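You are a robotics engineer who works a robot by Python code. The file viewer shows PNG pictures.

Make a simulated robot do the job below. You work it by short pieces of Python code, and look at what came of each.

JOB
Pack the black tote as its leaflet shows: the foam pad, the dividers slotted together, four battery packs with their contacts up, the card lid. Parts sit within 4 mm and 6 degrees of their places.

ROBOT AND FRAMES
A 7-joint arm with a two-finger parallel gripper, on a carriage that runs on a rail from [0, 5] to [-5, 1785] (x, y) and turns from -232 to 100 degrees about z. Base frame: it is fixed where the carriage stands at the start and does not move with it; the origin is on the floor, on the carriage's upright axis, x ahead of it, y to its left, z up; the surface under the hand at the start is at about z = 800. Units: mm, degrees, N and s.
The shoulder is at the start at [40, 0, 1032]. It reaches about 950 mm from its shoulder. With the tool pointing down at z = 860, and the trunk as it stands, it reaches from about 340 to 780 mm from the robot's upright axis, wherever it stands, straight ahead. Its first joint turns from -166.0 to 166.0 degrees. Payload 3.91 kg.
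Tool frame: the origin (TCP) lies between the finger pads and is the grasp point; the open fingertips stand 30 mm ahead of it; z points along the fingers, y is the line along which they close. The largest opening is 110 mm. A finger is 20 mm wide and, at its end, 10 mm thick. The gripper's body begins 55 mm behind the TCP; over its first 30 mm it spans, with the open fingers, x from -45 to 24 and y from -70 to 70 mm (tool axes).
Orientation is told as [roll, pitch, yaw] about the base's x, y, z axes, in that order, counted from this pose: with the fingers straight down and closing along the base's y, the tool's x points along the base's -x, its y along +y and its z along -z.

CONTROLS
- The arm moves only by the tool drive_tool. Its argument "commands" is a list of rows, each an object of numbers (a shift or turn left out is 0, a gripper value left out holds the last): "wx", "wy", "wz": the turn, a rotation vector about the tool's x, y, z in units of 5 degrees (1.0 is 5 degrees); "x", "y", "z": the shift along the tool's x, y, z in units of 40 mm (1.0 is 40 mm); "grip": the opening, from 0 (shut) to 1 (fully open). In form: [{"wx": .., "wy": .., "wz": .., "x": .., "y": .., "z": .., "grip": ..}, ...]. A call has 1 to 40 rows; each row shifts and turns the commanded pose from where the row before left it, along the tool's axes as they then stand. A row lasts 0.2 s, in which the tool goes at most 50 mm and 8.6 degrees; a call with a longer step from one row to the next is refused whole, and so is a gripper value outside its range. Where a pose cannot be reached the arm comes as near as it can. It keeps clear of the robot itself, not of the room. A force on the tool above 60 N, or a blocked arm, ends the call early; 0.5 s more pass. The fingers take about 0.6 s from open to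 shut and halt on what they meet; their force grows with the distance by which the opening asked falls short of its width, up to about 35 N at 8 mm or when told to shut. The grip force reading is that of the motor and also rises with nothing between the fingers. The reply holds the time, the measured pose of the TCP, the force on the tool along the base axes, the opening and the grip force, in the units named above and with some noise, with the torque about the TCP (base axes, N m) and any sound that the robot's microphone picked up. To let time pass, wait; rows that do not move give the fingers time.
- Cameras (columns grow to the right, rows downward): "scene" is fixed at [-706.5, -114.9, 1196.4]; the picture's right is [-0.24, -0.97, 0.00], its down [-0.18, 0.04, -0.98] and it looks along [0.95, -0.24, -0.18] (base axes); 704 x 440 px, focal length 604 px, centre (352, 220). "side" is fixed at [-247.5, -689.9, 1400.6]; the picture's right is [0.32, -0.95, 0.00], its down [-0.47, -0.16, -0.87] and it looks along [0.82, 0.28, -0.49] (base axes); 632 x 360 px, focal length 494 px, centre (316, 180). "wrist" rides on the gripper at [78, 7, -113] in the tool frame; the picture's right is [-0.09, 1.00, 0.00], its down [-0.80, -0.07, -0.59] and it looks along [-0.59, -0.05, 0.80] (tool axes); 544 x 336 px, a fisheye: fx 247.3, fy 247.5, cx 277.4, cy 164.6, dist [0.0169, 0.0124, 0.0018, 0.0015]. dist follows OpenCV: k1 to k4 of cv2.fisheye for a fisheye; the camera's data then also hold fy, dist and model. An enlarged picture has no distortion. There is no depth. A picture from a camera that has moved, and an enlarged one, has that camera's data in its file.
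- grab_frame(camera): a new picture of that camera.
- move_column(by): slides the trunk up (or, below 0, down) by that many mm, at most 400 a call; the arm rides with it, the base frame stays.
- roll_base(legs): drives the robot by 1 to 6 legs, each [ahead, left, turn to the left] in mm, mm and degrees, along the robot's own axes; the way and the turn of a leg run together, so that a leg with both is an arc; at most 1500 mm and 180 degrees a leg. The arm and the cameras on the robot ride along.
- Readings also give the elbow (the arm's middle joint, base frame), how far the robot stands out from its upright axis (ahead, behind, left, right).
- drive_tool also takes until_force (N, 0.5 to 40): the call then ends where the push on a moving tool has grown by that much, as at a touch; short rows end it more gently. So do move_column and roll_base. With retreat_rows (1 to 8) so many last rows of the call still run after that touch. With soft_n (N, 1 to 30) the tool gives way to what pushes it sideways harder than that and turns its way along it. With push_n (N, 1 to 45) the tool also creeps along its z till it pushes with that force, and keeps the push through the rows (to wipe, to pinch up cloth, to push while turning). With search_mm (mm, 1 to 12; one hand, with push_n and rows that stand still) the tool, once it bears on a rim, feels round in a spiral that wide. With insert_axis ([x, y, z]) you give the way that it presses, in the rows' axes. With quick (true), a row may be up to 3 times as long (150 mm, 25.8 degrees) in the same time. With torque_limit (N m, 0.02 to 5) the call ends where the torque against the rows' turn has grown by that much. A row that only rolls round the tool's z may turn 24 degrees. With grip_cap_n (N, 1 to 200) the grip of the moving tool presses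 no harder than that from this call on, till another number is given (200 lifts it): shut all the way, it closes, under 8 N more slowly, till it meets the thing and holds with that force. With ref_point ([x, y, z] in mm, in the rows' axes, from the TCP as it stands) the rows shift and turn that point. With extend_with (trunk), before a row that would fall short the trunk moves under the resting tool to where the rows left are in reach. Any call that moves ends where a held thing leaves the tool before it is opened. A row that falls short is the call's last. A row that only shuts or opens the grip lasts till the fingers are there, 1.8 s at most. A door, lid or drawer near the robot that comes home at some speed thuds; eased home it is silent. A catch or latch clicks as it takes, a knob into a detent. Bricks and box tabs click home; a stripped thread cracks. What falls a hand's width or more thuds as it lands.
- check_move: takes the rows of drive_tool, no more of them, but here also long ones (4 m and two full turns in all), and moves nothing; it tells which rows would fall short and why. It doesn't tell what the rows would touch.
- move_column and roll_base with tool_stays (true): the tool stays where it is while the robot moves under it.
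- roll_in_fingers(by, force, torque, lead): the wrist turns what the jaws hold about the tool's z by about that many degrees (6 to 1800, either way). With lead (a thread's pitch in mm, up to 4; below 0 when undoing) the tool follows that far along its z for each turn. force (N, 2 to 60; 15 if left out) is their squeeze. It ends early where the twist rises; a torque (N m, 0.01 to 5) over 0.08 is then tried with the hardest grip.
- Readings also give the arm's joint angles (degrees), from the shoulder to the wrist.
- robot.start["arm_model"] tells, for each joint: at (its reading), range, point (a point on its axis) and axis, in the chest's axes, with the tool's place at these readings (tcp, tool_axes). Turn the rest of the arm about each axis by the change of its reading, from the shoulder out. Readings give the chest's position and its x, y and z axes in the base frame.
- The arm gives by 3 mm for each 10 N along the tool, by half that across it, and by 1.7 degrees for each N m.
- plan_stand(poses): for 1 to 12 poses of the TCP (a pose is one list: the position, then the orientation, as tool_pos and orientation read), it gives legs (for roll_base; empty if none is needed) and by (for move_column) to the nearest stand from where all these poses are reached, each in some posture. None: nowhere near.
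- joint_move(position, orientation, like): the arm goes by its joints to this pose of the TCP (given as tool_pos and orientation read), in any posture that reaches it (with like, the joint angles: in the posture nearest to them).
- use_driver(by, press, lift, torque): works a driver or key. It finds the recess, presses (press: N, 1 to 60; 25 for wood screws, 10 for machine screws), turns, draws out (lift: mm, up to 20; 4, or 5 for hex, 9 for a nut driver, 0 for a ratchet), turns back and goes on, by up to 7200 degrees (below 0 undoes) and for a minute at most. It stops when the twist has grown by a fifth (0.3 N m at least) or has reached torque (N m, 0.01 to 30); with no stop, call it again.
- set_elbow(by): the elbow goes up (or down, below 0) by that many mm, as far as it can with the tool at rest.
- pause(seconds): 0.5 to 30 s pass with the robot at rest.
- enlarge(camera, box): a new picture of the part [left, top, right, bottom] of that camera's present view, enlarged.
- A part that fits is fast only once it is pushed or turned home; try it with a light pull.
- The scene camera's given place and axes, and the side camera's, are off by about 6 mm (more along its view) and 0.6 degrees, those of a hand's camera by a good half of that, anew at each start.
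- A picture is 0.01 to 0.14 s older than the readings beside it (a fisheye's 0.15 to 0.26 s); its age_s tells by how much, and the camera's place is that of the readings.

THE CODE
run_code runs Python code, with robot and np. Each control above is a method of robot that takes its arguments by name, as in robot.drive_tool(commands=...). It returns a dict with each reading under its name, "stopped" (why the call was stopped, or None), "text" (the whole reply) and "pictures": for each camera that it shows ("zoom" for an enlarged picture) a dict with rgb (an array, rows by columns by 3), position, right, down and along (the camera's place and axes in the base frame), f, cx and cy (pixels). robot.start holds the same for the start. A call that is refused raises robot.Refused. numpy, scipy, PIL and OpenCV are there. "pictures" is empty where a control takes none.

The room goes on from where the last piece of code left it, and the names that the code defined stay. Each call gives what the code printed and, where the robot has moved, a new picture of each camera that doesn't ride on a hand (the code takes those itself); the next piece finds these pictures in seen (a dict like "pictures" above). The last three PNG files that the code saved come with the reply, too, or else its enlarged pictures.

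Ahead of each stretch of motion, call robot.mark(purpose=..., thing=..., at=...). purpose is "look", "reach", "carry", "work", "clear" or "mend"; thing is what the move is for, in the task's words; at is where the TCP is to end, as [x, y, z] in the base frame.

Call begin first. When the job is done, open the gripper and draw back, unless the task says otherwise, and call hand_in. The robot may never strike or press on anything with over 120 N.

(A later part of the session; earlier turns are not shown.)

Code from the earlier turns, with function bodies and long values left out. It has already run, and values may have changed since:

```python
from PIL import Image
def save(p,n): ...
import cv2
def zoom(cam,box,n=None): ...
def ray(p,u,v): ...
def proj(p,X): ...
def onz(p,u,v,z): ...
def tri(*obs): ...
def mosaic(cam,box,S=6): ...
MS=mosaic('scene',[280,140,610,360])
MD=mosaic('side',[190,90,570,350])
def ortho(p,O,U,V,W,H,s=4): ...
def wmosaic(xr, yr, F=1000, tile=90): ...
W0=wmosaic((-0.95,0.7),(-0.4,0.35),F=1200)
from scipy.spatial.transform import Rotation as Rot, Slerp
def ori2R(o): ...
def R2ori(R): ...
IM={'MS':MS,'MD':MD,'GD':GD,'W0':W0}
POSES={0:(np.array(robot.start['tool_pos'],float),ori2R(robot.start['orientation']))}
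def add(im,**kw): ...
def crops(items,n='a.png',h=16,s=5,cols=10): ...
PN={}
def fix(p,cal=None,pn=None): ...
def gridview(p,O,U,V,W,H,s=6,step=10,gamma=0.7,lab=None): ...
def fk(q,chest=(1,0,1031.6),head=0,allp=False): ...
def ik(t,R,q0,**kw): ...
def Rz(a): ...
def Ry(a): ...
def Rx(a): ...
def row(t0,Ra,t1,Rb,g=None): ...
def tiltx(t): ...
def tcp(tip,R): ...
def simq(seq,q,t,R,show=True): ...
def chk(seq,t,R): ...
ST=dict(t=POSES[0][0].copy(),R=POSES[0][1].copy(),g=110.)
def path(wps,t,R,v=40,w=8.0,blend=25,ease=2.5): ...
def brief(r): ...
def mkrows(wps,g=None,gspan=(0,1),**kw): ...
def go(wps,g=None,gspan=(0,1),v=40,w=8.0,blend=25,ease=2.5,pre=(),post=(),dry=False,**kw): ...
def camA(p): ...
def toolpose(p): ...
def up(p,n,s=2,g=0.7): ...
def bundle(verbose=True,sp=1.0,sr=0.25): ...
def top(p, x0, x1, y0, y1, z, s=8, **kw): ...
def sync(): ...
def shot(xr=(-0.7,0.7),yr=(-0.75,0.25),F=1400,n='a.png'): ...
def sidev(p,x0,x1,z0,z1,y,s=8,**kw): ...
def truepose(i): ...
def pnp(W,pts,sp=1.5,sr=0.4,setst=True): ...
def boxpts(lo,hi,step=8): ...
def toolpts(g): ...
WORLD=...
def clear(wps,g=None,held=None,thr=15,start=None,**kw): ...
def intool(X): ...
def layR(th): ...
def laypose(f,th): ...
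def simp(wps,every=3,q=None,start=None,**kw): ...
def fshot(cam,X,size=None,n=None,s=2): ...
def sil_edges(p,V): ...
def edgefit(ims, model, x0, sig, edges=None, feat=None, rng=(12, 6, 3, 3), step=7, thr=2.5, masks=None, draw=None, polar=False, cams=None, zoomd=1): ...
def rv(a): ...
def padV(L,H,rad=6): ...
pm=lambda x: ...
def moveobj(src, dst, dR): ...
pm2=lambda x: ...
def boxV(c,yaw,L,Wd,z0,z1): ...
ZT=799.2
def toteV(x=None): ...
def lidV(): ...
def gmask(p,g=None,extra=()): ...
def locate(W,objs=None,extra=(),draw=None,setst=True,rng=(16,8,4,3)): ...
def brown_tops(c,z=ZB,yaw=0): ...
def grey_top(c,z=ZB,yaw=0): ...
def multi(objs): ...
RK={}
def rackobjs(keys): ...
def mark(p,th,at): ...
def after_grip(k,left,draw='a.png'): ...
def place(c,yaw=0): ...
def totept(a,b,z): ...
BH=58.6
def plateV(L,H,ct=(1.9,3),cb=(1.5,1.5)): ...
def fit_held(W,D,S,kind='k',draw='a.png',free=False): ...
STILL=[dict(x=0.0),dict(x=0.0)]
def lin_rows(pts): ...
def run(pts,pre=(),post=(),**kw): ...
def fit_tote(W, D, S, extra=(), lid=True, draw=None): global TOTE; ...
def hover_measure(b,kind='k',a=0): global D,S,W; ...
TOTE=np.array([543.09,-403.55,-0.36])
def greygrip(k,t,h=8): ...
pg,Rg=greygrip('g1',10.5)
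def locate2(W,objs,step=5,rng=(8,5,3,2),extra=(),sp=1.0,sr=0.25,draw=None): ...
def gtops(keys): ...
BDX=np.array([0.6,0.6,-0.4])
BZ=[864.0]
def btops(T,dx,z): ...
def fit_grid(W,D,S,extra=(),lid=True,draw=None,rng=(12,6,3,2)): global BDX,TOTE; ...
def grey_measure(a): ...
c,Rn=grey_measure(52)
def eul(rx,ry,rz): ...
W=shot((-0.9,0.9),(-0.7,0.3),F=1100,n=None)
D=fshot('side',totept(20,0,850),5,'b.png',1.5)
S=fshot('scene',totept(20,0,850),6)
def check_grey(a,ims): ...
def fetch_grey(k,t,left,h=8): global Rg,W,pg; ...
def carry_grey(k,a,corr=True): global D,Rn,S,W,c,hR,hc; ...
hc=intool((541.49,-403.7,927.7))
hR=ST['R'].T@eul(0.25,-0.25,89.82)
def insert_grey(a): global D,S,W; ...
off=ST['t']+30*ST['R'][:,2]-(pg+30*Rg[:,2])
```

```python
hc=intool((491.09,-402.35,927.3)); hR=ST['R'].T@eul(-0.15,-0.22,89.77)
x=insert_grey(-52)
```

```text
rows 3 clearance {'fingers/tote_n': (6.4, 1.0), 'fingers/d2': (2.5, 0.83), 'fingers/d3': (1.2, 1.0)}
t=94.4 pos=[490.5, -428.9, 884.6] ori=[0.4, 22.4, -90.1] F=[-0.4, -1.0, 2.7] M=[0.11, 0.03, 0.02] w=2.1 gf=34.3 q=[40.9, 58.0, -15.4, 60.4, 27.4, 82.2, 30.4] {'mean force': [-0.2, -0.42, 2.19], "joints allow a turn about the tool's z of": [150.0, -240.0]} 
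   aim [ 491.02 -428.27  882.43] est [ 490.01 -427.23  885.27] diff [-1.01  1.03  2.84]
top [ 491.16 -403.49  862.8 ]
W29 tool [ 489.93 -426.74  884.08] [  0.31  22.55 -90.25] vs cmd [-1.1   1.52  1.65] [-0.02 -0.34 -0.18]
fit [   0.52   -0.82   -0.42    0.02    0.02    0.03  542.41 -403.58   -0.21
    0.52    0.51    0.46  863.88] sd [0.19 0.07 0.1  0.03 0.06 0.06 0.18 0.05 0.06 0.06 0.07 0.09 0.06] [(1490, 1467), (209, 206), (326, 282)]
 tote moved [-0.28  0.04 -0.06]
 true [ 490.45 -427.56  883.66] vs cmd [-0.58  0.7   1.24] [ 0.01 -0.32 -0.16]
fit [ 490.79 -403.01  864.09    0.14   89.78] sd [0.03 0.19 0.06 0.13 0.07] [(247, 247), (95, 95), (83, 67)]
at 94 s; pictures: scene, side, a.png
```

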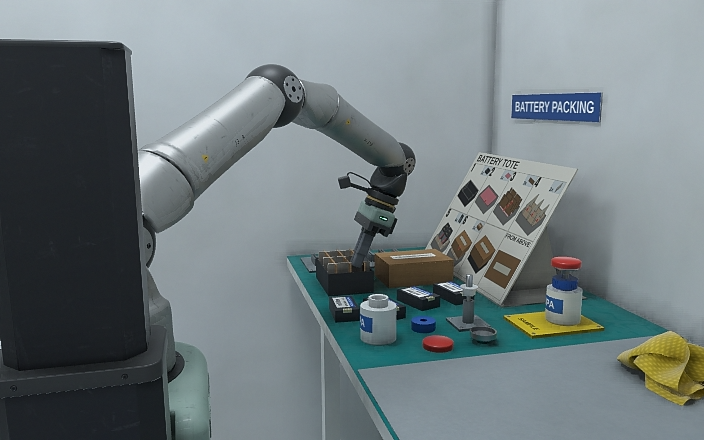

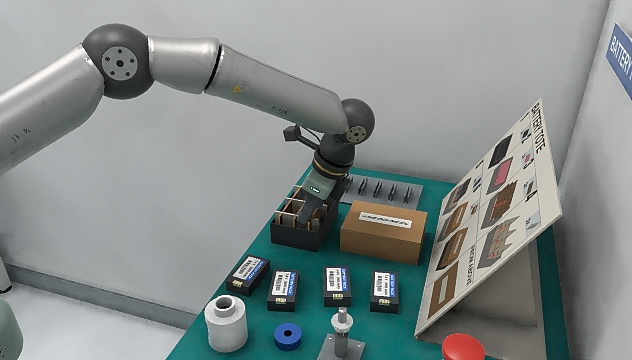

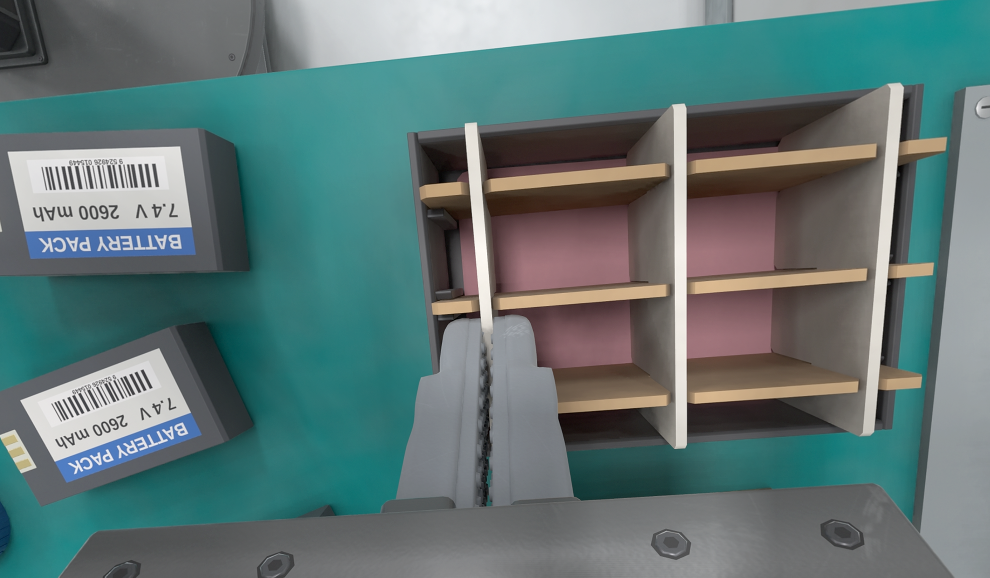

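```python
ST['t']=ST['t']-[0,0,0.7]
def batV(L,Wd,T,ch=(2.5,1.3)):
    # battery frame: x from contact end to foot, y width, z label normal; origin at centre of contact end
    P=[(x,sy*(Wd/2-c),sz*(T/2-c)) for x,c in((0,0),(L-ch[0],0),(L,ch[1])) for sy,sz in((1,1),(1,-1),(-1,-1),(-1,1))]; return np.array(P)
B0={'b1':(319.5,-358.6,-3.7),'b2':(304.8,-445.6,15),'b3':(345,-531,19.2),'b4':(356.5,-607.3,11.8)}
BAT={}
for k,v in B0.items():
    BAT[k]=edgefit([MS,MD,IM['W22']],lambda x:batV(x[3],x[4],x[5])@Rz(x[2]).T+[x[0],x[1],ZT+x[5]/2],[*v,80.5,45,22.7],[1.5,1.5,1.5,2,.5,.5],rng=(8,4,3,2),step=5,masks=[None,None,gmask(IM['W22'],2)],draw='a.png' if k=='b3' else None)
print('bottle neck',tri((fix(MS),590.5,941),(fix(W0),1288,506)),'shoulder',tri((fix(MS),590.5,992),(fix(W0),1284,479)))
print('pump',tri((fix(MS),1135,806),(fix(MD),914,1318),(fix(W0),724,647)),'flange',tri((fix(MS),1135.5,878),(fix(MD),913,1386),(fix(W0),744,602)))
```

```text
fit [ 319.47 -358.39   -3.6    81.32   45.08   22.9 ] sd [0.13 0.1  0.1  0.15 0.09 0.1 ] [(111, 111), (122, 116), (92, 85)]
fit [ 304.81 -445.3    14.57   82.03   45.15   22.87] sd [0.1  0.08 0.08 0.14 0.08 0.11] [(75, 62), (160, 134), (109, 109)]
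fit [ 345.25 -530.86   19.04   81.96   44.76   22.86] sd [0.11 0.07 0.09 0.15 0.09 0.09] [(128, 122), (156, 138), (112, 105)]
fit [ 357.01 -606.48   11.57   81.65   45.01   22.71] sd [0.11 0.09 0.12 0.28 0.12 0.17] [(85, 65), (161, 157), (0, 0)]
bottle neck (array([ 223.06, -389.11,  874.46]), [0.62, 0.62]) shoulder (array([ 223.89, -389.13,  859.55]), [0.35, 0.35])
pump (array([ 249.55, -563.66,  892.51]), [0.85, 0.42, 0.75]) flange (array([ 250.27, -564.12,  870.41]), [0.22, 0.22, 0.15])
at 94 s; pictures: a.png
```

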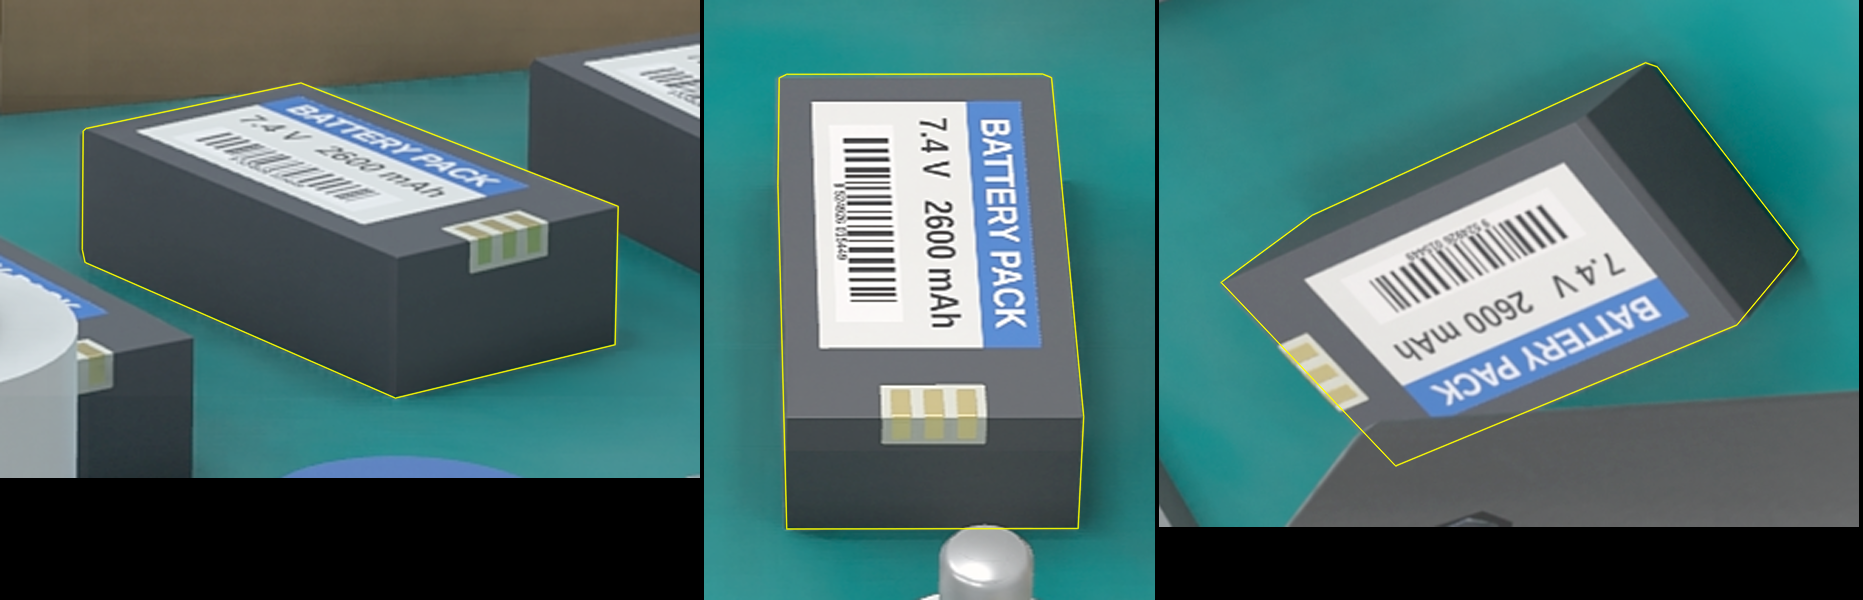

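```python
BL,BW,BT=82,45,22.9
CYL={'bottle':(223.5,-389.1,31,860),'neck':(223.3,-389.1,17.5,875),'flange':(250.2,-564,16,871),'stem':(250,-564,6.5,894),'blue':(252,-480,22,817)}
def cylclear(t,R,g):
    X=np.vstack(list(toolpts(g).values()))@R.T+t; o={}
    for k,(x,y,r_,h) in CYL.items():
        q=np.stack([np.hypot(X[:,0]-x,X[:,1]-y)-r_,X[:,2]-h],1); d=(np.linalg.norm(np.maximum(q,0),axis=1)+np.minimum(q.max(1),0)).min()
        if d<30: o[k]=round(float(d),1)
    return o
def batgrip(k,t,a,n=7.5):
    x=BAT[k]; R=Rz(x[2])@tiltx(t); return tcp(np.array([x[0],x[1],ZT+n])+Rz(x[2])@[a,0,0],R),R
for k in BAT:
    for t in (15,20,25):
        print(k,t,[cylclear(*batgrip(k,t,a),60) for a in (10,4)])
for k in ('bottle','pump'): WORLD.pop(k,None)
WORLD['e3']=((489.3,-449,800),(492.3,-358.5,865))
def RBup(yaw): return Rz(yaw+90)@Ry(90)
def batplan(k,t,a,cell):
    pg,Rg=batgrip(k,t,a); x=BAT[k]; hc=Rg.T@(np.array([x[0],x[1],ZT+BT/2])-pg); hR=Rg.T@Rz(x[2])
    Rp=RBup(TOTE[2])@hR.T; top=totept(cell[0]+0.5,cell[1],805.3+BL); return pg,Rg,top-Rp@hc,Rp,hc,hR
q=np.array(ST['r']['joint angles']); cur=(ST['t'],ST['R'])
for k,t,a,cell in (('b1',20,10,(26,-15)),('b2',15,4,(-26,-15)),('b3',18,10,(26,15)),('b4',18,4,(-26,15))):
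    pg,Rg,pf,Rp,hc_,hR_=batplan(k,t,a,cell); print(k,pg,pf)
    w1=[(cur[0]+[0,0,40],None),(pg+[0,0,75],Rg),(pg,Rg)]; q=simp(w1,every=5,q=q,start=cur)
    w2=[(pg+[0,0,50],None),(pf+[0,0,95],Rp),(pf,Rp)]; q=simp(w2,every=5,q=q,start=(pg,Rg))
    clear(w2,g=45,held=boxpts((0,-22.5,-11.4),(82,22.5,11.4),4)@hR_.T+hc_,start=(pg,Rg),thr=25); cur=(pf,Rp)
```

```text
b1 15 [{'bottle': 19.0, 'neck': 22.8}, {'bottle': 17.1, 'neck': 17.5}]
b1 20 [{'bottle': 11.2, 'neck': 15.6}, {'bottle': 10.5, 'neck': 10.6}]
b1 25 [{'bottle': 3.9, 'neck': 8.4}, {'bottle': 3.9, 'neck': 4.4}]
b2 15 [{'bottle': 22.4, 'neck': 16.9}, {'bottle': 21.6, 'neck': 12.5, 'blue': 28.7}]
b2 20 [{'bottle': 18.0, 'neck': 10.2}, {'bottle': 17.1, 'neck': 6.0, 'blue': 26.7}]
b2 25 [{'bottle': 13.2, 'neck': 5.2, 'blue': 29.9}, {'bottle': 11.9, 'neck': 1.4, 'blue': 24.5}]
b3 15 [{'flange': 28.0}, {'flange': 22.2, 'stem': 25.8}]
b3 20 [{'flange': 20.2, 'stem': 21.7}, {'flange': 14.6, 'stem': 16.0}]
b3 25 [{'flange': 11.9, 'stem': 11.3}, {'flange': 7.3, 'stem': 5.8}]
b4 15 [{}, {}]
b4 20 [{}, {}]
b4 25 [{'flange': 29.8, 'stem': 24.5}, {'flange': 24.3, 'stem': 23.0}]
b1 [ 319.21 -358.37  834.89] [ 568.94 -394.44  887.56]
  4 [ 40.  45. -20.  80.  34.  72.  44.] 0.0
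  9 [ 36.  33. -26. 106.  46.  53.  62.] 0.0
  14 [ 35.  27. -29. 124.  60.  35.  72.] 0.0
  16 [ 39.  33. -24. 125.  70.  31.  62.] 0.0
 max step [3. 4. 3. 7. 6. 4. 7.] travel [15. 41. 24. 65. 42. 56. 61.]
  4 [ 14.  30. -41. 118.  39.  31.  87.] 0.0
  9 [-10.  46. -58. 106.  16.  32.  95.] 0.0
  14 [-19.  62. -68.  96.   0.  29.  90.] 0.0
  19 [-21.  80. -71.  92.  -5.  21.  92.] 0.0
  20 [-21.  82. -70.  91.  -4.  21.  93.] 0.0
 max step [7. 4. 4. 2. 7. 2. 6.] travel [61. 60. 51. 33. 80. 19. 45.]
rows 21 clearance {'fingers/table': (8.0, 0.01), 'fingers/tote_f': (22.2, 1.0), 'fingers/b1': (-6.0, 0.02), 'fingers/b2': (10.2, 0.04), 'fingers/d1': (17.9, 1.0), 'fingers/d2': (7.5, 1.0), 'fingers/d3': (13.0, 1.0), 'fingers/e1': (2.9, 1.0), 'fingers/e2': (2.9, 1.0), 'held/table': (3.9, 0.01), 'held/tote_n': (0.2, 0.46), 'held/tote_f': (18.6, 0.92), 'held/tote_l': (0.3, 0.46), 'held/tote_r': (19.0, 0.99), 'held/b1': (-11.0, 0.04), 'held/b2': (17.9, 0.05), 'held/d1': (-1.4, 0.51), 'held/d2': (2.0, 0.89), 'held/d3': (1.8, 1.0), 'held/e1': (2.1, 0.9), 'held/e2': (1.7, 0.89), 'held/e3': (-1.5, 0.5)}
b2 [ 301.16 -446.25  835.68] [ 516.95 -393.46  891.06]
  4 [-14.  62. -63.  97.   1.  26.  89.] 0.0
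  9 [  6.  42. -48. 103.  16.  32.  82.] 0.0
  14 [ 34.  34. -35. 105.  38.  47.  70.] 0.0
  18 [ 44.  42. -28. 106.  50.  45.  60.] 0.0
 max step [6. 5. 3. 1. 5. 4. 3.] travel [65. 55. 43. 15. 56. 35. 33.]
  4 [ 24.  36. -39. 107.  32.  38.  72.] 0.0
  9 [ -6.  47. -60. 106.  12.  28.  83.] 0.0
  14 [-24.  68. -75. 104.   1.  19.  85.] 0.0
  19 [-26.  88. -75. 102.   2.  13.  92.] 0.0
 max step [7. 5. 4. 1. 5. 4. 3.] travel [72. 58. 55.  6. 56. 38. 32.]
rows 20 clearance {'fingers/table': (8.7, 0.01), 'fingers/b1': (23.4, 0.04), 'fingers/b2': (-9.5, 0.01), 'fingers/b3': (13.8, 0.01), 'fingers/d1': (19.9, 1.0), 'fingers/d2': (12.2, 1.0), 'fingers/d3': (14.8, 1.0), 'fingers/e2': (8.6, 1.0), 'fingers/e3': (8.6, 1.0), 'held/table': (3.9, 0.01), 'held/tote_n': (13.1, 0.49), 'held/tote_r': (19.2, 0.96), 'held/b1': (15.5, 0.06), 'held/b2': (-11.2, 0.01), 'held/b3': (22.3, 0.06), 'held/d1': (17.1, 0.6), 'held/d2': (1.9, 0.89), 'held/d3': (2.0, 0.99), 'held/e2': (2.0, 0.9), 'held/e3': (1.9, 0.89)}
b3 [ 345.94 -530.62  835.23] [ 569.05 -364.1   886.57]
  4 [-15.  64. -67. 102.   5.  20.  85.] 0.0
  9 [ 12.  45. -47.  96.  19.  33.  76.] 0.0
  14 [ 41.  45. -31.  86.  40.  56.  68.] 0.0
  18 [ 50.  53. -26.  83.  48.  56.  64.] 0.0
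 max step [6. 6. 4. 3. 4. 5. 2.] travel [76. 54. 51. 22. 49. 52. 28.]
  4 [ 31.  44. -35.  90.  34.  47.  70.] 0.0
  9 [ -3.  51. -56.  95.  12.  33.  80.] 0.0
  14 [-24.  71. -74.  95.  -1.  26.  85.] 0.0
  18 [-26.  85. -73.  94.   0.  22.  92.] 0.0
 max step [7. 4. 4. 2. 5. 5. 3.] travel [77. 50. 53. 14. 54. 40. 28.]
rows 19 clearance {'fingers/table': (8.4, 0.01), 'fingers/tote_f': (22.0, 1.0), 'fingers/b2': (24.6, 0.04), 'fingers/b3': (-10.8, 0.01), 'fingers/b4': (4.3, 0.01), 'fingers/d1': (7.2, 1.0), 'fingers/d2': (12.7, 1.0), 'fingers/e1': (2.8, 1.0), 'fingers/e2': (2.8, 1.0), 'held/table': (4.0, 0.01), 'held/lid': (20.5, 0.32), 'held/tote_n': (-0.5, 0.43), 'held/tote_f': (18.5, 0.91), 'held/tote_l': (19.0, 0.93), 'held/tote_r': (1.5, 0.36), 'held/b2': (22.6, 0.07), 'held/b3': (-11.1, 0.01), 'held/b4': (16.1, 0.01), 'held/d1': (2.2, 0.89), 'held/d2': (-1.5, 0.49), 'held/d3': (-1.5, 0.41), 'held/e1': (2.0, 0.97), 'held/e2': (1.8, 0.88), 'held/e3': (-1.5, 0.43)}
b4 [ 351.85 -607.54  835.23] [ 517.05 -363.91  892.57]
  4 [-14.  66. -65.  94.   6.  27.  87.] 0.0
  9 [ 15.  51. -47.  86.  22.  39.  78.] 0.0
  14 [ 46.  54. -33.  69.  42.  62.  76.] 0.0
  18 [ 54.  62. -28.  64.  49.  63.  76.] 0.0
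 max step [6. 5. 4. 5. 4. 6. 2.] travel [80. 47. 46. 33. 50. 49. 23.]
  4 [ 37.  51. -36.  78.  37.  52.  73.] 0.0
  9 [  5.  50. -55.  94.  17.  33.  78.] 0.0
  14 [-24.  66. -74. 104.   3.  21.  82.] 0.0
  19 [-29.  84. -74. 105.   4.  15.  89.] 0.0
 max step [7. 4. 4. 5. 4. 5. 3.] travel [85. 51. 54. 43. 52. 54. 20.]
rows 20 clearance {'fingers/table': (8.3, 0.01), 'fingers/b3': (18.8, 0.01), 'fingers/b4': (-9.4, 0.01), 'fingers/d1': (12.8, 1.0), 'fingers/d2': (15.3, 1.0), 'fingers/e2': (8.8, 1.0), 'fingers/e3': (8.8, 1.0), 'fingers/leaflet': 20.7, 'held/table': (3.9, 0.01), 'held/lid': (6.8, 0.45), 'held/tote_n': (5.8, 0.53), 'held/tote_l': (18.8, 0.91), 'held/tote_r': (5.8, 0.53), 'held/b3': (16.0, 0.06), 'held/b4': (-11.2, 0.01), 'held/d1': (2.0, 0.9), 'held/d2': (1.9, 0.89), 'held/d3': (-1.2, 0.56), 'held/e2': (1.9, 0.9), 'held/e3': (-0.8, 0.57)}
at 94 s; pictures: none, as the robot has not moved
```

```python
def pathcyl(wps,g,start=None,**kw):
    t,R=start or (ST['t'],ST['R']); pts,_=path(wps,t,R,v=10,w=2,blend=15); o={}
    for p,Rn in pts:
        for k,d in cylclear(p,Rn,g).items(): o[k]=min(o.get(k,99),d)
    print('cyl',o)
def batworld(k): x=BAT[k]; return batV(BL,BW,BT)@Rz(x[2]).T+[x[0],x[1],ZT+BT/2]
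pg,Rg,pf,Rp,hc_,hR_=batplan('b1',18,10,(26,-15))
t0=ST['t']
wps=[(t0+[0,0,30],None),((400,-385,915),Rz(35)@tiltx(19)),(pg+[8,0,55],Rg),(pg+[2,0,26],Rg)]
clear(wps,g=60,blend=12); pathcyl(wps,60); go(wps,dry=True)
mark('clear','grey divider',t0+[0,0,30])
run([],pre=[dict(grip=13/110)])
mark('reach','battery pack',pg)
r=go(wps,g=60,gspan=(0.2,0.8),v=34,blend=12,post=STILL)
W=shot((-0.6,0.9),(-0.75,0.2),F=1000,n=None)
locate(W,[batworld(k) for k in ('b1','b2')],rng=(16,8,4,3),draw='a.png')
```

```text
rows 15 clearance {'fingers/tote_n': (14.0, 0.02), 'fingers/b1': (7.8, 1.0), 'fingers/b2': (8.6, 1.0), 'fingers/d2': (2.0, 0.02), 'fingers/d3': (2.5, 0.02), 'fingers/e2': (9.7, 0.02)}
cyl {}
15 every row is in reach
t=95.0 pos=[490.9, -427.1, 882.8] ori=[-0.2, 22.6, -90.3] F=[0.8, 0.7, -0.5] M=[0.02, 0.0, 0.01] w=12.8 gf=0.0 q=[40.8, 58.4, -15.5, 59.8, 27.2, 82.7, 30.8] {'mean force': [0.09, -0.49, 1.01], "joints allow a turn about the tool's z of": [150.0, -240.0]} 
   aim [ 490.45 -427.56  882.96] est [ 492.33 -427.52  881.88] diff [ 1.88  0.04 -1.08]
t=98.7 pos=[321.7, -359.5, 862.2] ori=[0.2, 18.0, 176.5] F=[-0.4, 0.0, 0.3] M=[-0.01, 0.01, 0.01] w=58.8 gf=0.0 q=[33.2, 30.4, -29.5, 123.4, 60.8, 33.5, 72.4] {'mean force': [-0.11, 0.03, -0.59], "joints allow a turn about the tool's z of": [110.0, -360.0]} 
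   cmd [ 322.2  -358.43  861.23] err [-0.5  -1.07  0.97] [-0.19  0.01  0.04]
W30 tool [ 322.5  -359.07  861.99] [  0.15  17.89 176.43] vs cmd [ 0.3  -0.64  0.76] [-0.13  0.11 -0.01]
fit [ 0.46  0.01  0.34  0.64 -0.17 -0.11] sd [0.17 0.14 0.21 0.14 0.19 0.05] [(242, 240)]
 true [ 322.96 -359.06  862.33] [ -0.54  18.02 176.11] vs cmd [ 0.76 -0.63  1.1 ] [ 0.51 -0.05 -0.12]
at 99 s; pictures: scene, side, a.png
```

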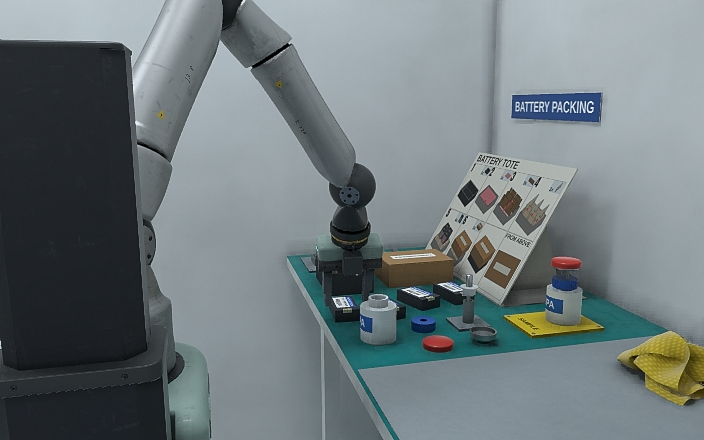

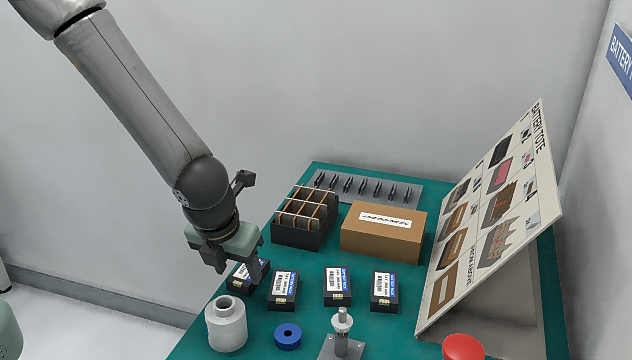

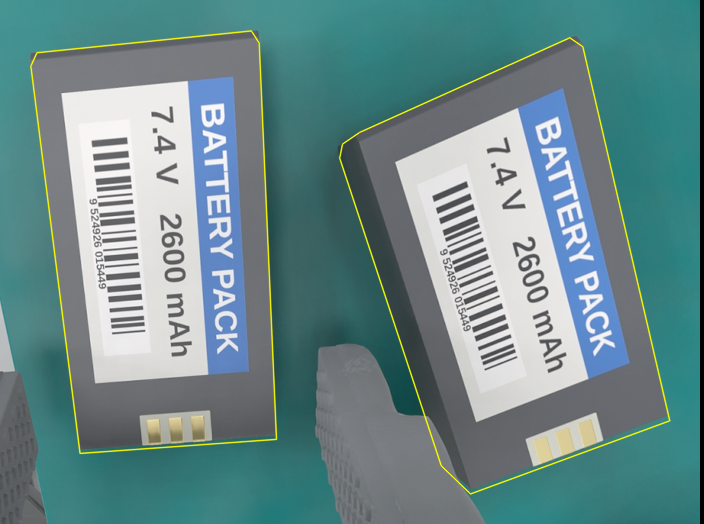

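```python
ST['R']=rv([-0.35,0,0])@ST['R']
def labV(x): return np.array([(x[0],x[2],BT/2),(x[1],x[2],BT/2),(x[1],x[3],BT/2),(x[0],x[3],BT/2)])
xb=BAT['b1']; LAB=edgefit([W],lambda x:labV(x)@Rz(xb[2]).T+[xb[0],xb[1],ZT+BT/2],[15.5,74,17,-17],[2,2,2,2],rng=(10,5,2))
def bat_fit(ims,c0,R0_,sig=(1.5,1.5,1.5,1,1,1),draw=None,occl=None):
    V0=np.vstack([batV(BL,BW,BT),labV(LAB)])
    def ed(p,V,i): return sil_edges(p,V[:12])+([(12,13),(13,14),(14,15),(15,12)] if p['cam']=='wrist' else [])
    ms=[gmask(p) for p in ims]
    if occl:
        for m,p in zip(ms,ims):
            if p['cam']!='wrist':
                for o in occl: cv2.fillConvexPoly(m,cv2.convexHull(proj(fix(p),o).astype(np.int32)),1)
    x=edgefit(ims,lambda x:V0@(rv(x[3:])@R0_).T+x[:3],[*c0,0,0,0],sig,edges=ed,rng=(10,5,3,2),step=6,masks=ms,draw=draw,thr=3)
    return x[:3],rv(x[3:])@R0_
def grip_carry(k,cell):
    global hc,hR,W,D,S,c,Rn,HBt
    r=go([(pg,Rg)],v=14,ease=2,post=[dict(x=0.0),dict(grip=0.0)])
    assert 40<r['gripper_width']<46.5 and not r['stopped']
    W=shot((-0.5,0.5),(-0.8,0.2),F=1000,n=None); i=W['pose']; t,R=POSES[i]
    PN[i]=np.r_[ST['t']-t,np.degrees(Rot.from_matrix(ST['R']@R.T).as_rotvec())]
    x=BAT[k]; c,Rn=bat_fit([W],(x[0],x[1],ZT+BT/2),Rz(x[2]),sig=(1.5,1.5,.7,.3,.3,.7))
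    hc=intool(c); hR=ST['R'].T@Rn; print('in tool',hc)
    WORLD.pop(k); HBt=boxpts((0,-22.5,-11.4),(82,22.5,11.4),4)@hR.T+hc
def bplace(cell,zfoot,d=(0,0)):
    R=RBup(TOTE[2])@hR.T; return totept(cell[0]+BDX.mean()+d[0],cell[1]+d[1],zfoot+BL)-R@hc,R
def carry_wps(cell,zc=897):
    hov=bplace(cell,871); t0=ST['t']; sl=Slerp([0,1],Rot.from_matrix([ST['R'],hov[1]])); p2=bplace(cell,zc)[0]
    return [(t0+[3,0,40],None),(np.r_[(t0+0.22*(p2-t0))[:2],p2[2]-22],sl(0.4).as_matrix()),(np.r_[(t0+0.6*(p2-t0))[:2],p2[2]+6],sl(0.75).as_matrix()),(p2,hov[1]),hov]
cell=(26,-15.03); grip_carry('b1',cell)
wps=carry_wps(cell,888); clear(wps,g=45,held=HBt,thr=20,blend=12); pathcyl(wps,45); go(wps,dry=True)
```

```text
fit [ 15.85  74.18  17.13 -17.12] sd [0.06 0.04 0.04 0.04] [(169, 169)]
t=100.7 pos=[318.1, -358.7, 836.3] ori=[0.6, 17.9, 176.8] F=[-0.5, -0.1, 1.8] M=[0.03, -0.15, 0.01] w=44.1 gf=35.1 q=[36.1, 33.2, -26.2, 124.1, 66.4, 30.8, 66.2] {'mean force': [-0.25, 0.12, 0.39], "joints allow a turn about the tool's z of": [110.0, -360.0]} 
   cmd [ 320.2  -358.43  835.23] err [-2.1  -0.27  1.07] [-0.56  0.13  0.22]
W31 tool [ 319.95 -356.22  836.22] [  0.53  17.95 176.7 ] vs cmd [-0.25  2.21  0.98] [-0.5   0.08  0.14]
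fit [ 319.97 -358.52  809.89   -0.03   -0.05   -0.1 ] sd [0.03 0.05 0.2  0.22 0.2  0.04] [(454, 452)]
in tool [-8.04  0.1  24.03]
rows 19 clearance {'fingers/table': (8.2, 0.01), 'fingers/b2': (10.2, 0.04), 'held/table': (3.1, 0.01), 'held/b2': (17.7, 0.01), 'held/d1': (19.2, 0.64), 'held/d2': (6.4, 1.0), 'held/d3': (6.3, 1.0), 'held/e1': (6.4, 1.0), 'held/e2': (6.3, 1.0), 'held/e3': (18.3, 0.79)}
cyl {'bottle': 18.0, 'neck': 19.9}
19 every row is in reach
at 101 s; pictures: scene, side, 747_zoom.png, 748_zoom.png, 749_zoom.png
```

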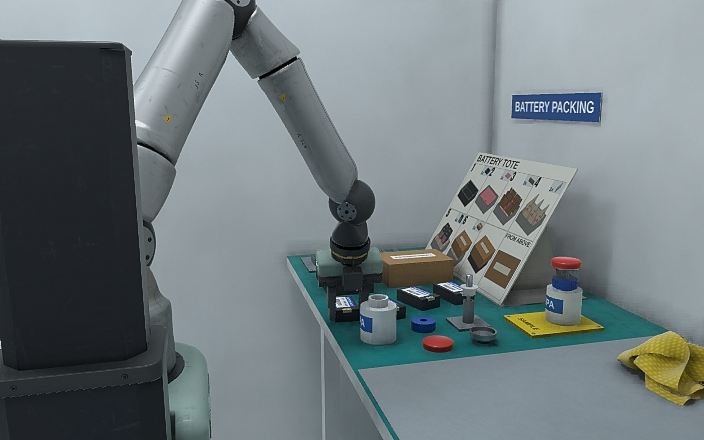

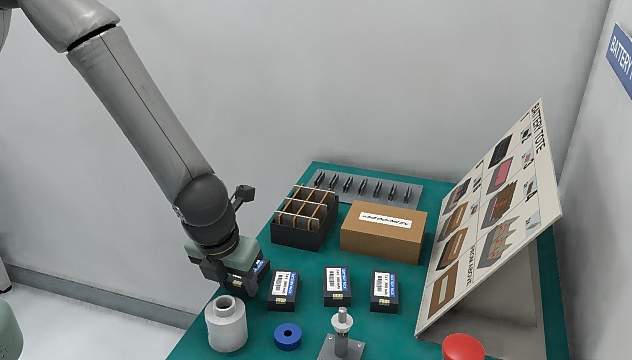

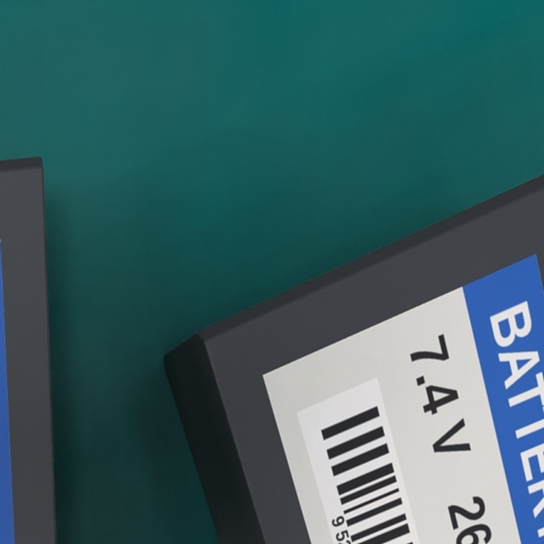

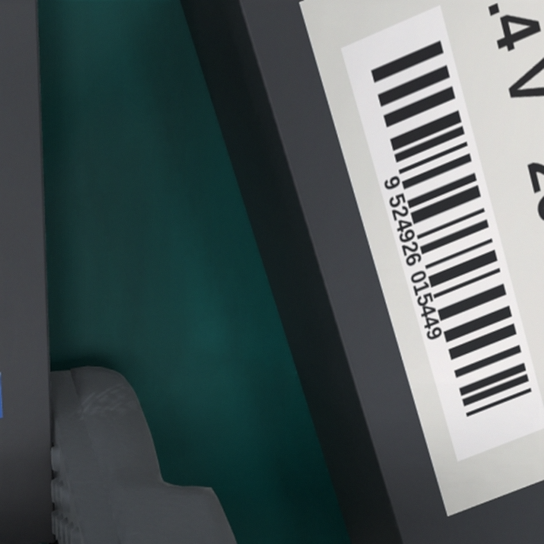

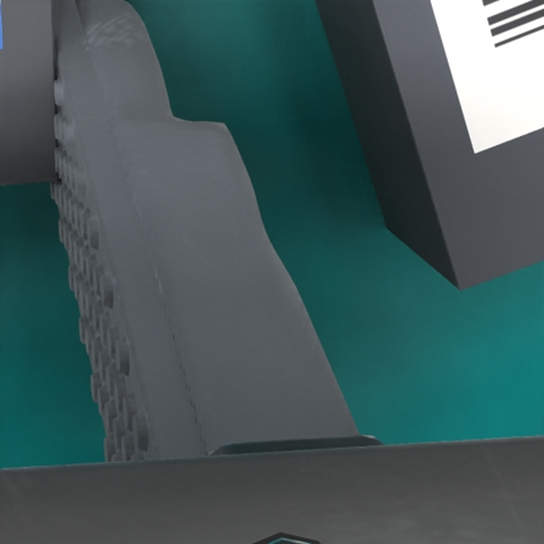

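```python
mark('carry','battery pack',bplace(cell,805.3)[0])
r=go(wps,v=34,w=7.5,blend=12,post=STILL); print(r['elbow'])
W=shot((-0.8,0.8),(-0.8,0.2),F=1000,n=None); up(W,'a.png',0.65)
D=fshot('side',totept(cell[0]/2,0,880),3.6,'b.png',1.3); S=fshot('scene',totept(cell[0]/2,0,885),5,'c.png',1.3)
```

```text
t=105.2 pos=[570.0, -391.7, 953.0] ori=[-1.0, -72.2, -89.0] F=[0.3, -0.9, -1.0] M=[0.01, 0.02, 0.02] w=44.1 gf=34.8 q=[-22.0, 75.6, -72.5, 92.8, -10.1, 22.6, 92.9] {'mean force': [0.13, 0.62, -1.73], "joints allow a turn about the tool's z of": [130.0, -300.0]} 
   cmd [ 568.85 -393.37  952.75] err [1.15 1.67 0.25] [-0.15  0.21  0.29]
[397.1, 106.1, 1116.3]
W32 tool [ 569.87 -391.42  952.3 ] [ -0.94 -72.22 -88.97] vs cmd [ 1.01  1.94 -0.45] [-0.17  0.19  0.38]
at 105 s; pictures: scene, side, a.png, b.png, c.png
```

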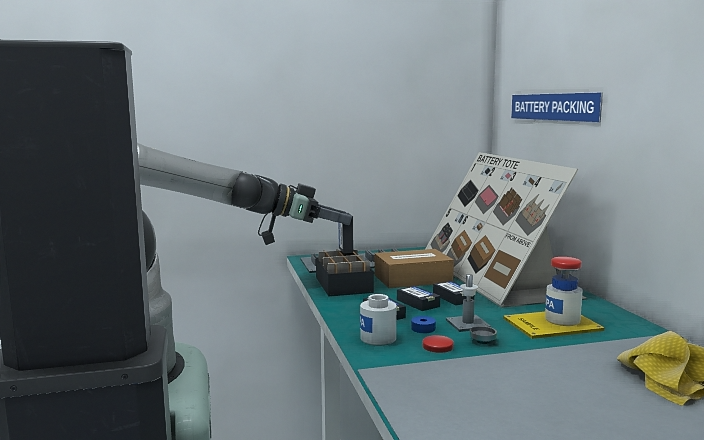

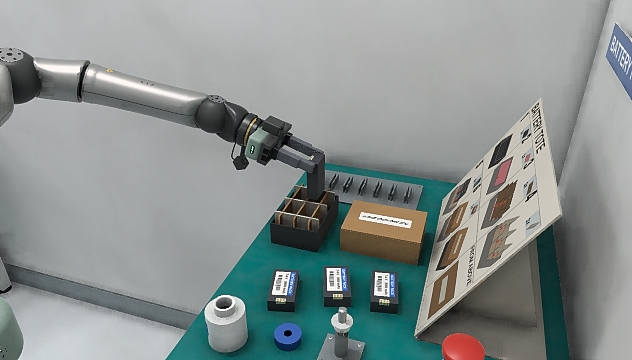

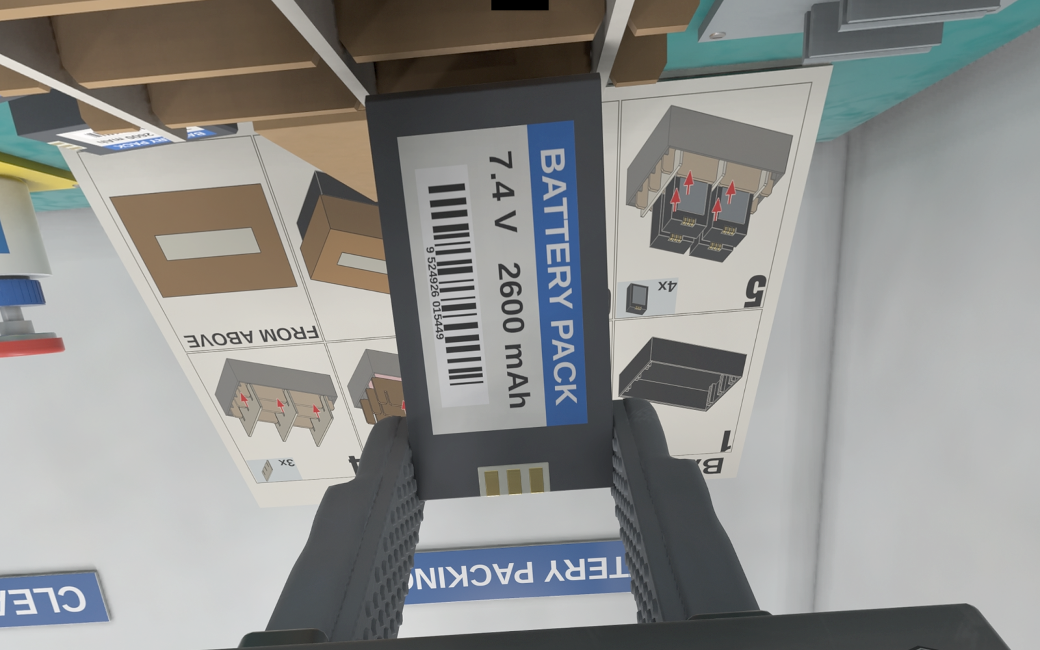

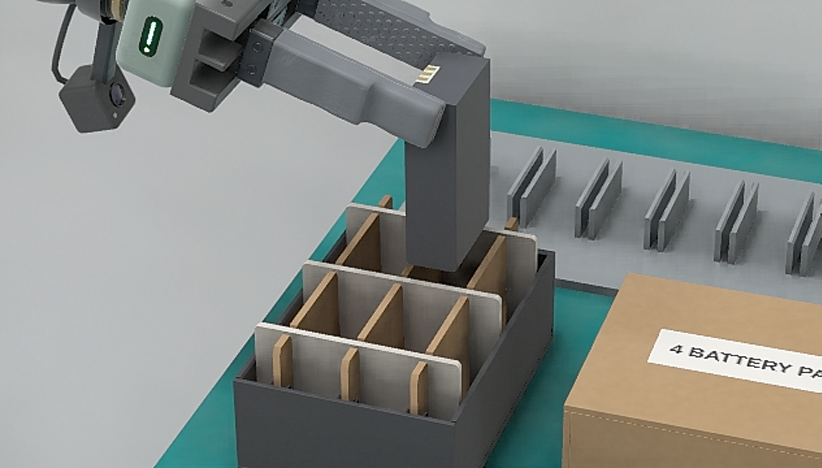

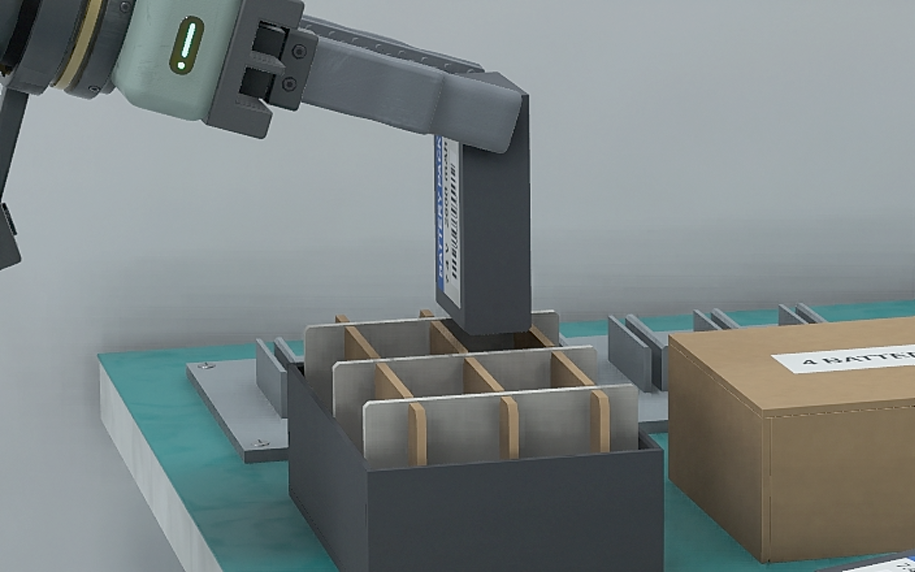

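```python
def gridobjs(): return btops(TOTE,BDX,BZ[0])+[grey_top(totept(a+BDX.mean(),0,0),864.1,TOTE[2]+90)[0] for a in(52,0,-52)]
PLACED=[]
def bat_measure(cell,draw='a.png'):
    global hc,hR
    i=W['pose']; t,R=POSES[i]; e0=np.r_[(ST['t']-t)*0.5,np.zeros(3)]; c0=ST['t']+ST['R']@hc+(t-ST['t'])*0.5; R0_=R@hR
    V0=np.vstack([batV(BL,BW,BT),labV(LAB)]); G=gridobjs(); GV=np.vstack(G); mg=multi(G)
    def ed(p,V,j): return sil_edges(p,V[:12])+([(12,13),(13,14),(14,15),(15,12)]+[(a+16,b+16) for a,b in mg(p,V[16:],j)] if j==0 else [])
    ims=[W,D,S]; ms=[gmask(p) for p in ims]; F=[fix(D),fix(S)]
    for m,p in zip(ms[1:],F):
        for o in PLACED:
            if np.linalg.norm(o.mean(0)[:2]-p['position'][:2])<np.linalg.norm(c0[:2]-p['position'][:2]): cv2.fillConvexPoly(m,cv2.convexHull(proj(p,o).astype(np.int32)),1)
    x=edgefit(ims,lambda x:np.vstack([V0@(rv(x[9:])@R0_).T+x[6:9],GV]),np.r_[e0,c0,0,0,0],[1.5]*3+[.4]*3+[2]*3+[1]*3,edges=ed,rng=(12,6,3,2),step=6,masks=ms,cams=lambda x:[fix(W,pn={i:x[:6]})]+F,thr=3,draw=draw,zoomd=0.7)
    PN[i]=x[:6]; t,R=truepose(i); print(' true vs cmd',t-ST['t']); ST['t'],ST['R']=t,R
    c=x[6:9]; Rn=rv(x[9:])@R0_; print(' by hand',t+R@hc,t+R@(hc+BL*hR[:,0]))
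    print(' top',c,'foot',c+BL*Rn[:,0],'rot',np.degrees(Rot.from_matrix(Rn@RBup(TOTE[2]).T).as_rotvec()),'cell',totept(cell[0]+BDX.mean(),cell[1],0))
    hc=intool(c); hR=R.T@Rn
bat_measure(cell)
```

```text
fit [   0.03    0.99   -0.27    0.42    0.17   -0.63  569.84 -415.68  952.13
    0.31    0.17   -0.21] sd [0.12 0.13 0.05 0.05 0.04 0.11 0.1  0.21 0.04 0.21 0.06 0.23] [(820, 768), (44, 31), (55, 49)]
 true vs cmd [ 1.05  2.93 -0.72]
 by hand [ 569.79 -415.78  952.17] [ 569.27 -415.42  870.17]
 top [ 569.84 -415.68  952.13] foot [ 569.32 -415.48  870.13] rot [0.14 0.36 0.16] cell [ 568.85 -418.71    0.  ]
at 105 s; pictures: a.png
```

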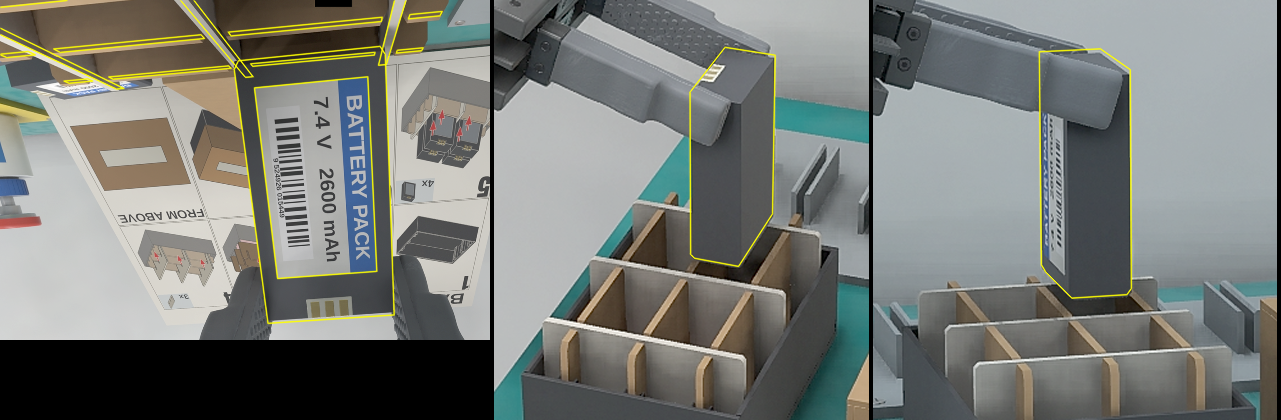

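```python
clear([bplace(cell,805)],g=45,start=bplace(cell,830),thr=30)
zb_=[869,867,864,860,855,850,845,840,835,830,825,820,815,811,808,806,804.8]
r=run([bplace(cell,z) for z in zb_],until_force=7,post=STILL)
print('top',ST['t']+ST['R']@hc)
S=fshot('scene',totept(0,20,860),4.5,'c.png',1.3)
```

```text
rows 2 clearance {'fingers/tote_f': (22.3, 1.0), 'fingers/d1': (16.5, 1.0), 'fingers/d2': (7.1, 1.0), 'fingers/d3': (13.1, 1.0), 'fingers/e1': (3.0, 1.0), 'fingers/e2': (3.1, 1.0), 'body/e1': (29.0, 1.0), 'body/e2': (29.6, 1.0)}
t=109.2 pos=[567.5, -393.9, 888.2] ori=[-0.2, -72.9, -89.7] F=[0.7, 1.4, 5.1] M=[-0.03, 0.08, 0.06] w=44.1 gf=34.5 q=[-21.4, 83.8, -71.3, 91.6, -7.1, 20.8, 97.8] {'mean force': [0.6, 0.77, 4.36], "joints allow a turn about the tool's z of": [130.0, -310.0]} 
   aim [ 568.98 -393.46  886.63] est [ 568.01 -393.93  887.29] diff [-0.97 -0.46  0.65]
top [ 568.85 -418.71  886.8 ]
at 109 s; pictures: scene, side, c.png
```

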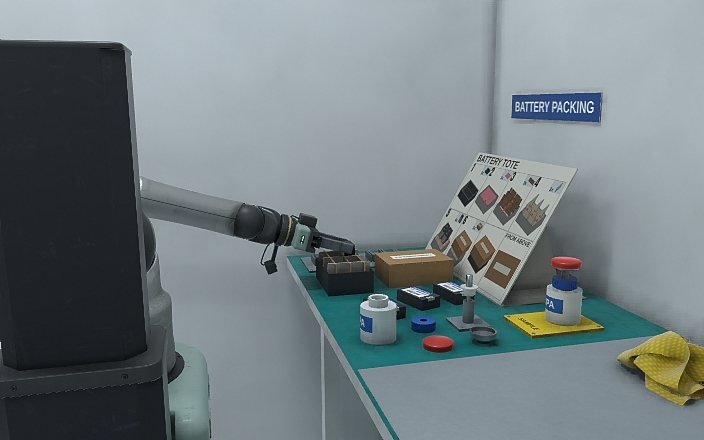

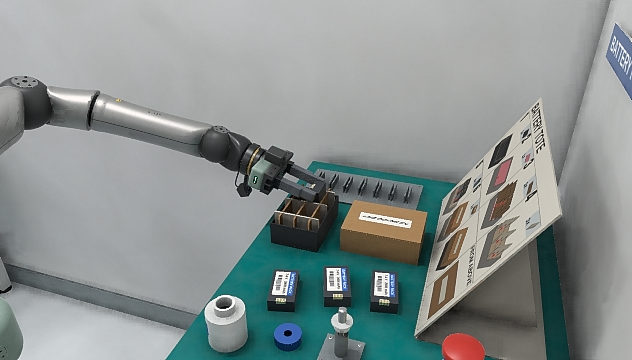

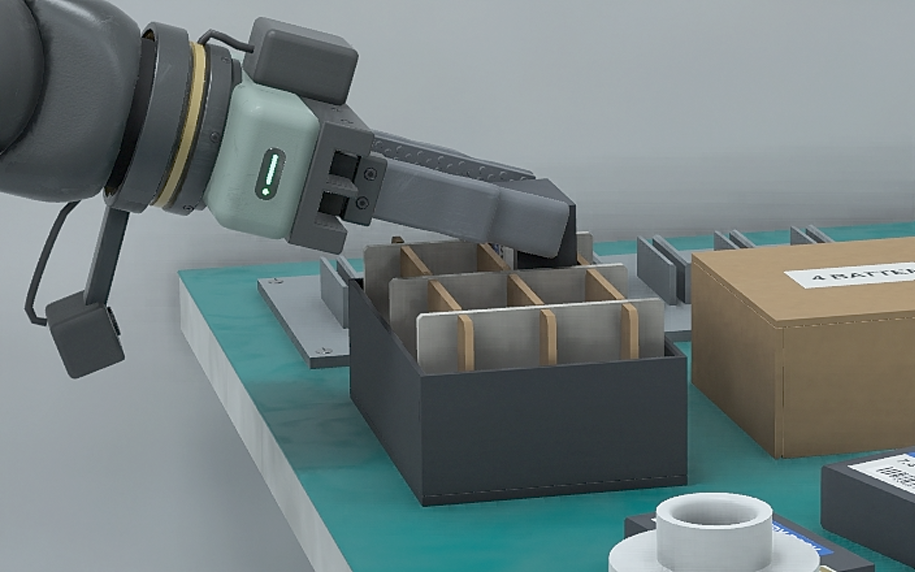

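```python
def placed(cell,name):
    V=batV(BL,BW,BT)@RBup(TOTE[2]).T+totept(cell[0]+0.5,cell[1],887.5); PLACED.append(V); WORLD[name]=(V.min(0),V.max(0))
placed(cell,'p1')
def fetch_wps():
    t0=ST['t']; sl=Slerp([0,1],Rot.from_matrix([ST['R'],Rg])); a=t0+[0,4,34]; b=pg+[10,3,58]
    return [(a,None),(np.r_[(a+0.3*(b-a))[:2],945],sl(0.38).as_matrix()),(np.r_[(a+0.7*(b-a))[:2],935],sl(0.78).as_matrix()),(b,Rg),(pg+[2,0.6,26],Rg)]
pg,Rg=batgrip('b3',18,4.5,7)
ST['t']=ST['t']+[-0.7,-2.2,0.3]
wps=fetch_wps(); clear(wps,g=60,thr=25,blend=12); pathcyl(wps+[(pg,Rg)],60); go(wps,dry=True)
mark('clear','battery pack',wps[0][0])
run([],pre=[dict(grip=60/110)])
mark('reach','battery pack',pg)
r=go(wps,v=36,w=8,blend=12,post=STILL)
W=shot((-0.8,0.8),(-0.75,0.2),F=1000,n=None)
locate(W,[batworld(k) for k in ('b2','b3','b4')],rng=(20,10,4,3),draw='a.png')
D=fshot('side',totept(0,0,850),5,'b.png',1.2)
```

```text
rows 17 clearance {'fingers/tote_f': (24.9, 0.01), 'fingers/b2': (23.0, 1.0), 'fingers/b3': (8.3, 1.0), 'fingers/b4': (7.2, 1.0), 'fingers/d1': (20.8, 0.01), 'fingers/d2': (11.5, 0.01), 'fingers/d3': (13.0, 0.01), 'fingers/e1': (7.2, 0.01), 'fingers/e2': (7.9, 0.01), 'fingers/p1': (5.6, 0.07)}
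cyl {'stem': 20.1, 'flange': 18.2}
17 every row is in reach
t=110.2 pos=[567.5, -393.9, 888.2] ori=[-0.3, -72.9, -89.7] F=[0.1, 0.2, 0.1] M=[0.01, 0.01, 0.0] w=60.2 gf=0.0 q=[-21.4, 83.8, -71.3, 91.6, -7.1, 20.8, 97.8] {'mean force': [0.04, 0.3, 0.09], "joints allow a turn about the tool's z of": [130.0, -310.0]} 
   aim [ 568.28 -395.66  886.93] est [ 568.31 -395.68  886.99] diff [ 0.02 -0.02  0.05]
t=114.3 pos=[342.8, -532.7, 859.6] ori=[0.9, 17.9, -160.1] F=[-0.3, 0.2, -0.2] M=[0.02, -0.04, 0.01] w=60.2 gf=0.0 q=[50.7, 49.7, -24.3, 83.4, 44.7, 56.7, 65.9] {'mean force': [-0.06, 0.01, -0.51], "joints allow a turn about the tool's z of": [110.0, -300.0]} 
   cmd [ 342.74 -531.81  860.73] err [ 0.06 -0.89 -1.13] [-0.84 -0.19  0.59]
W33 tool [ 342.96 -531.38  861.41] [   0.84   17.92 -160.32] vs cmd [0.22 0.43 0.68] [-0.78 -0.19  0.38]
fit [ 1.14 -1.59  0.31  0.07  0.05 -0.08] sd [0.11 0.18 0.08 0.1  0.11 0.03] [(249, 235)]
 true [ 344.1  -532.97  861.72] [   0.76   17.89 -160.43] vs cmd [ 1.36 -1.16  0.99] [-0.72 -0.13  0.3 ]
at 114 s; pictures: scene, side, a.png, b.png
```

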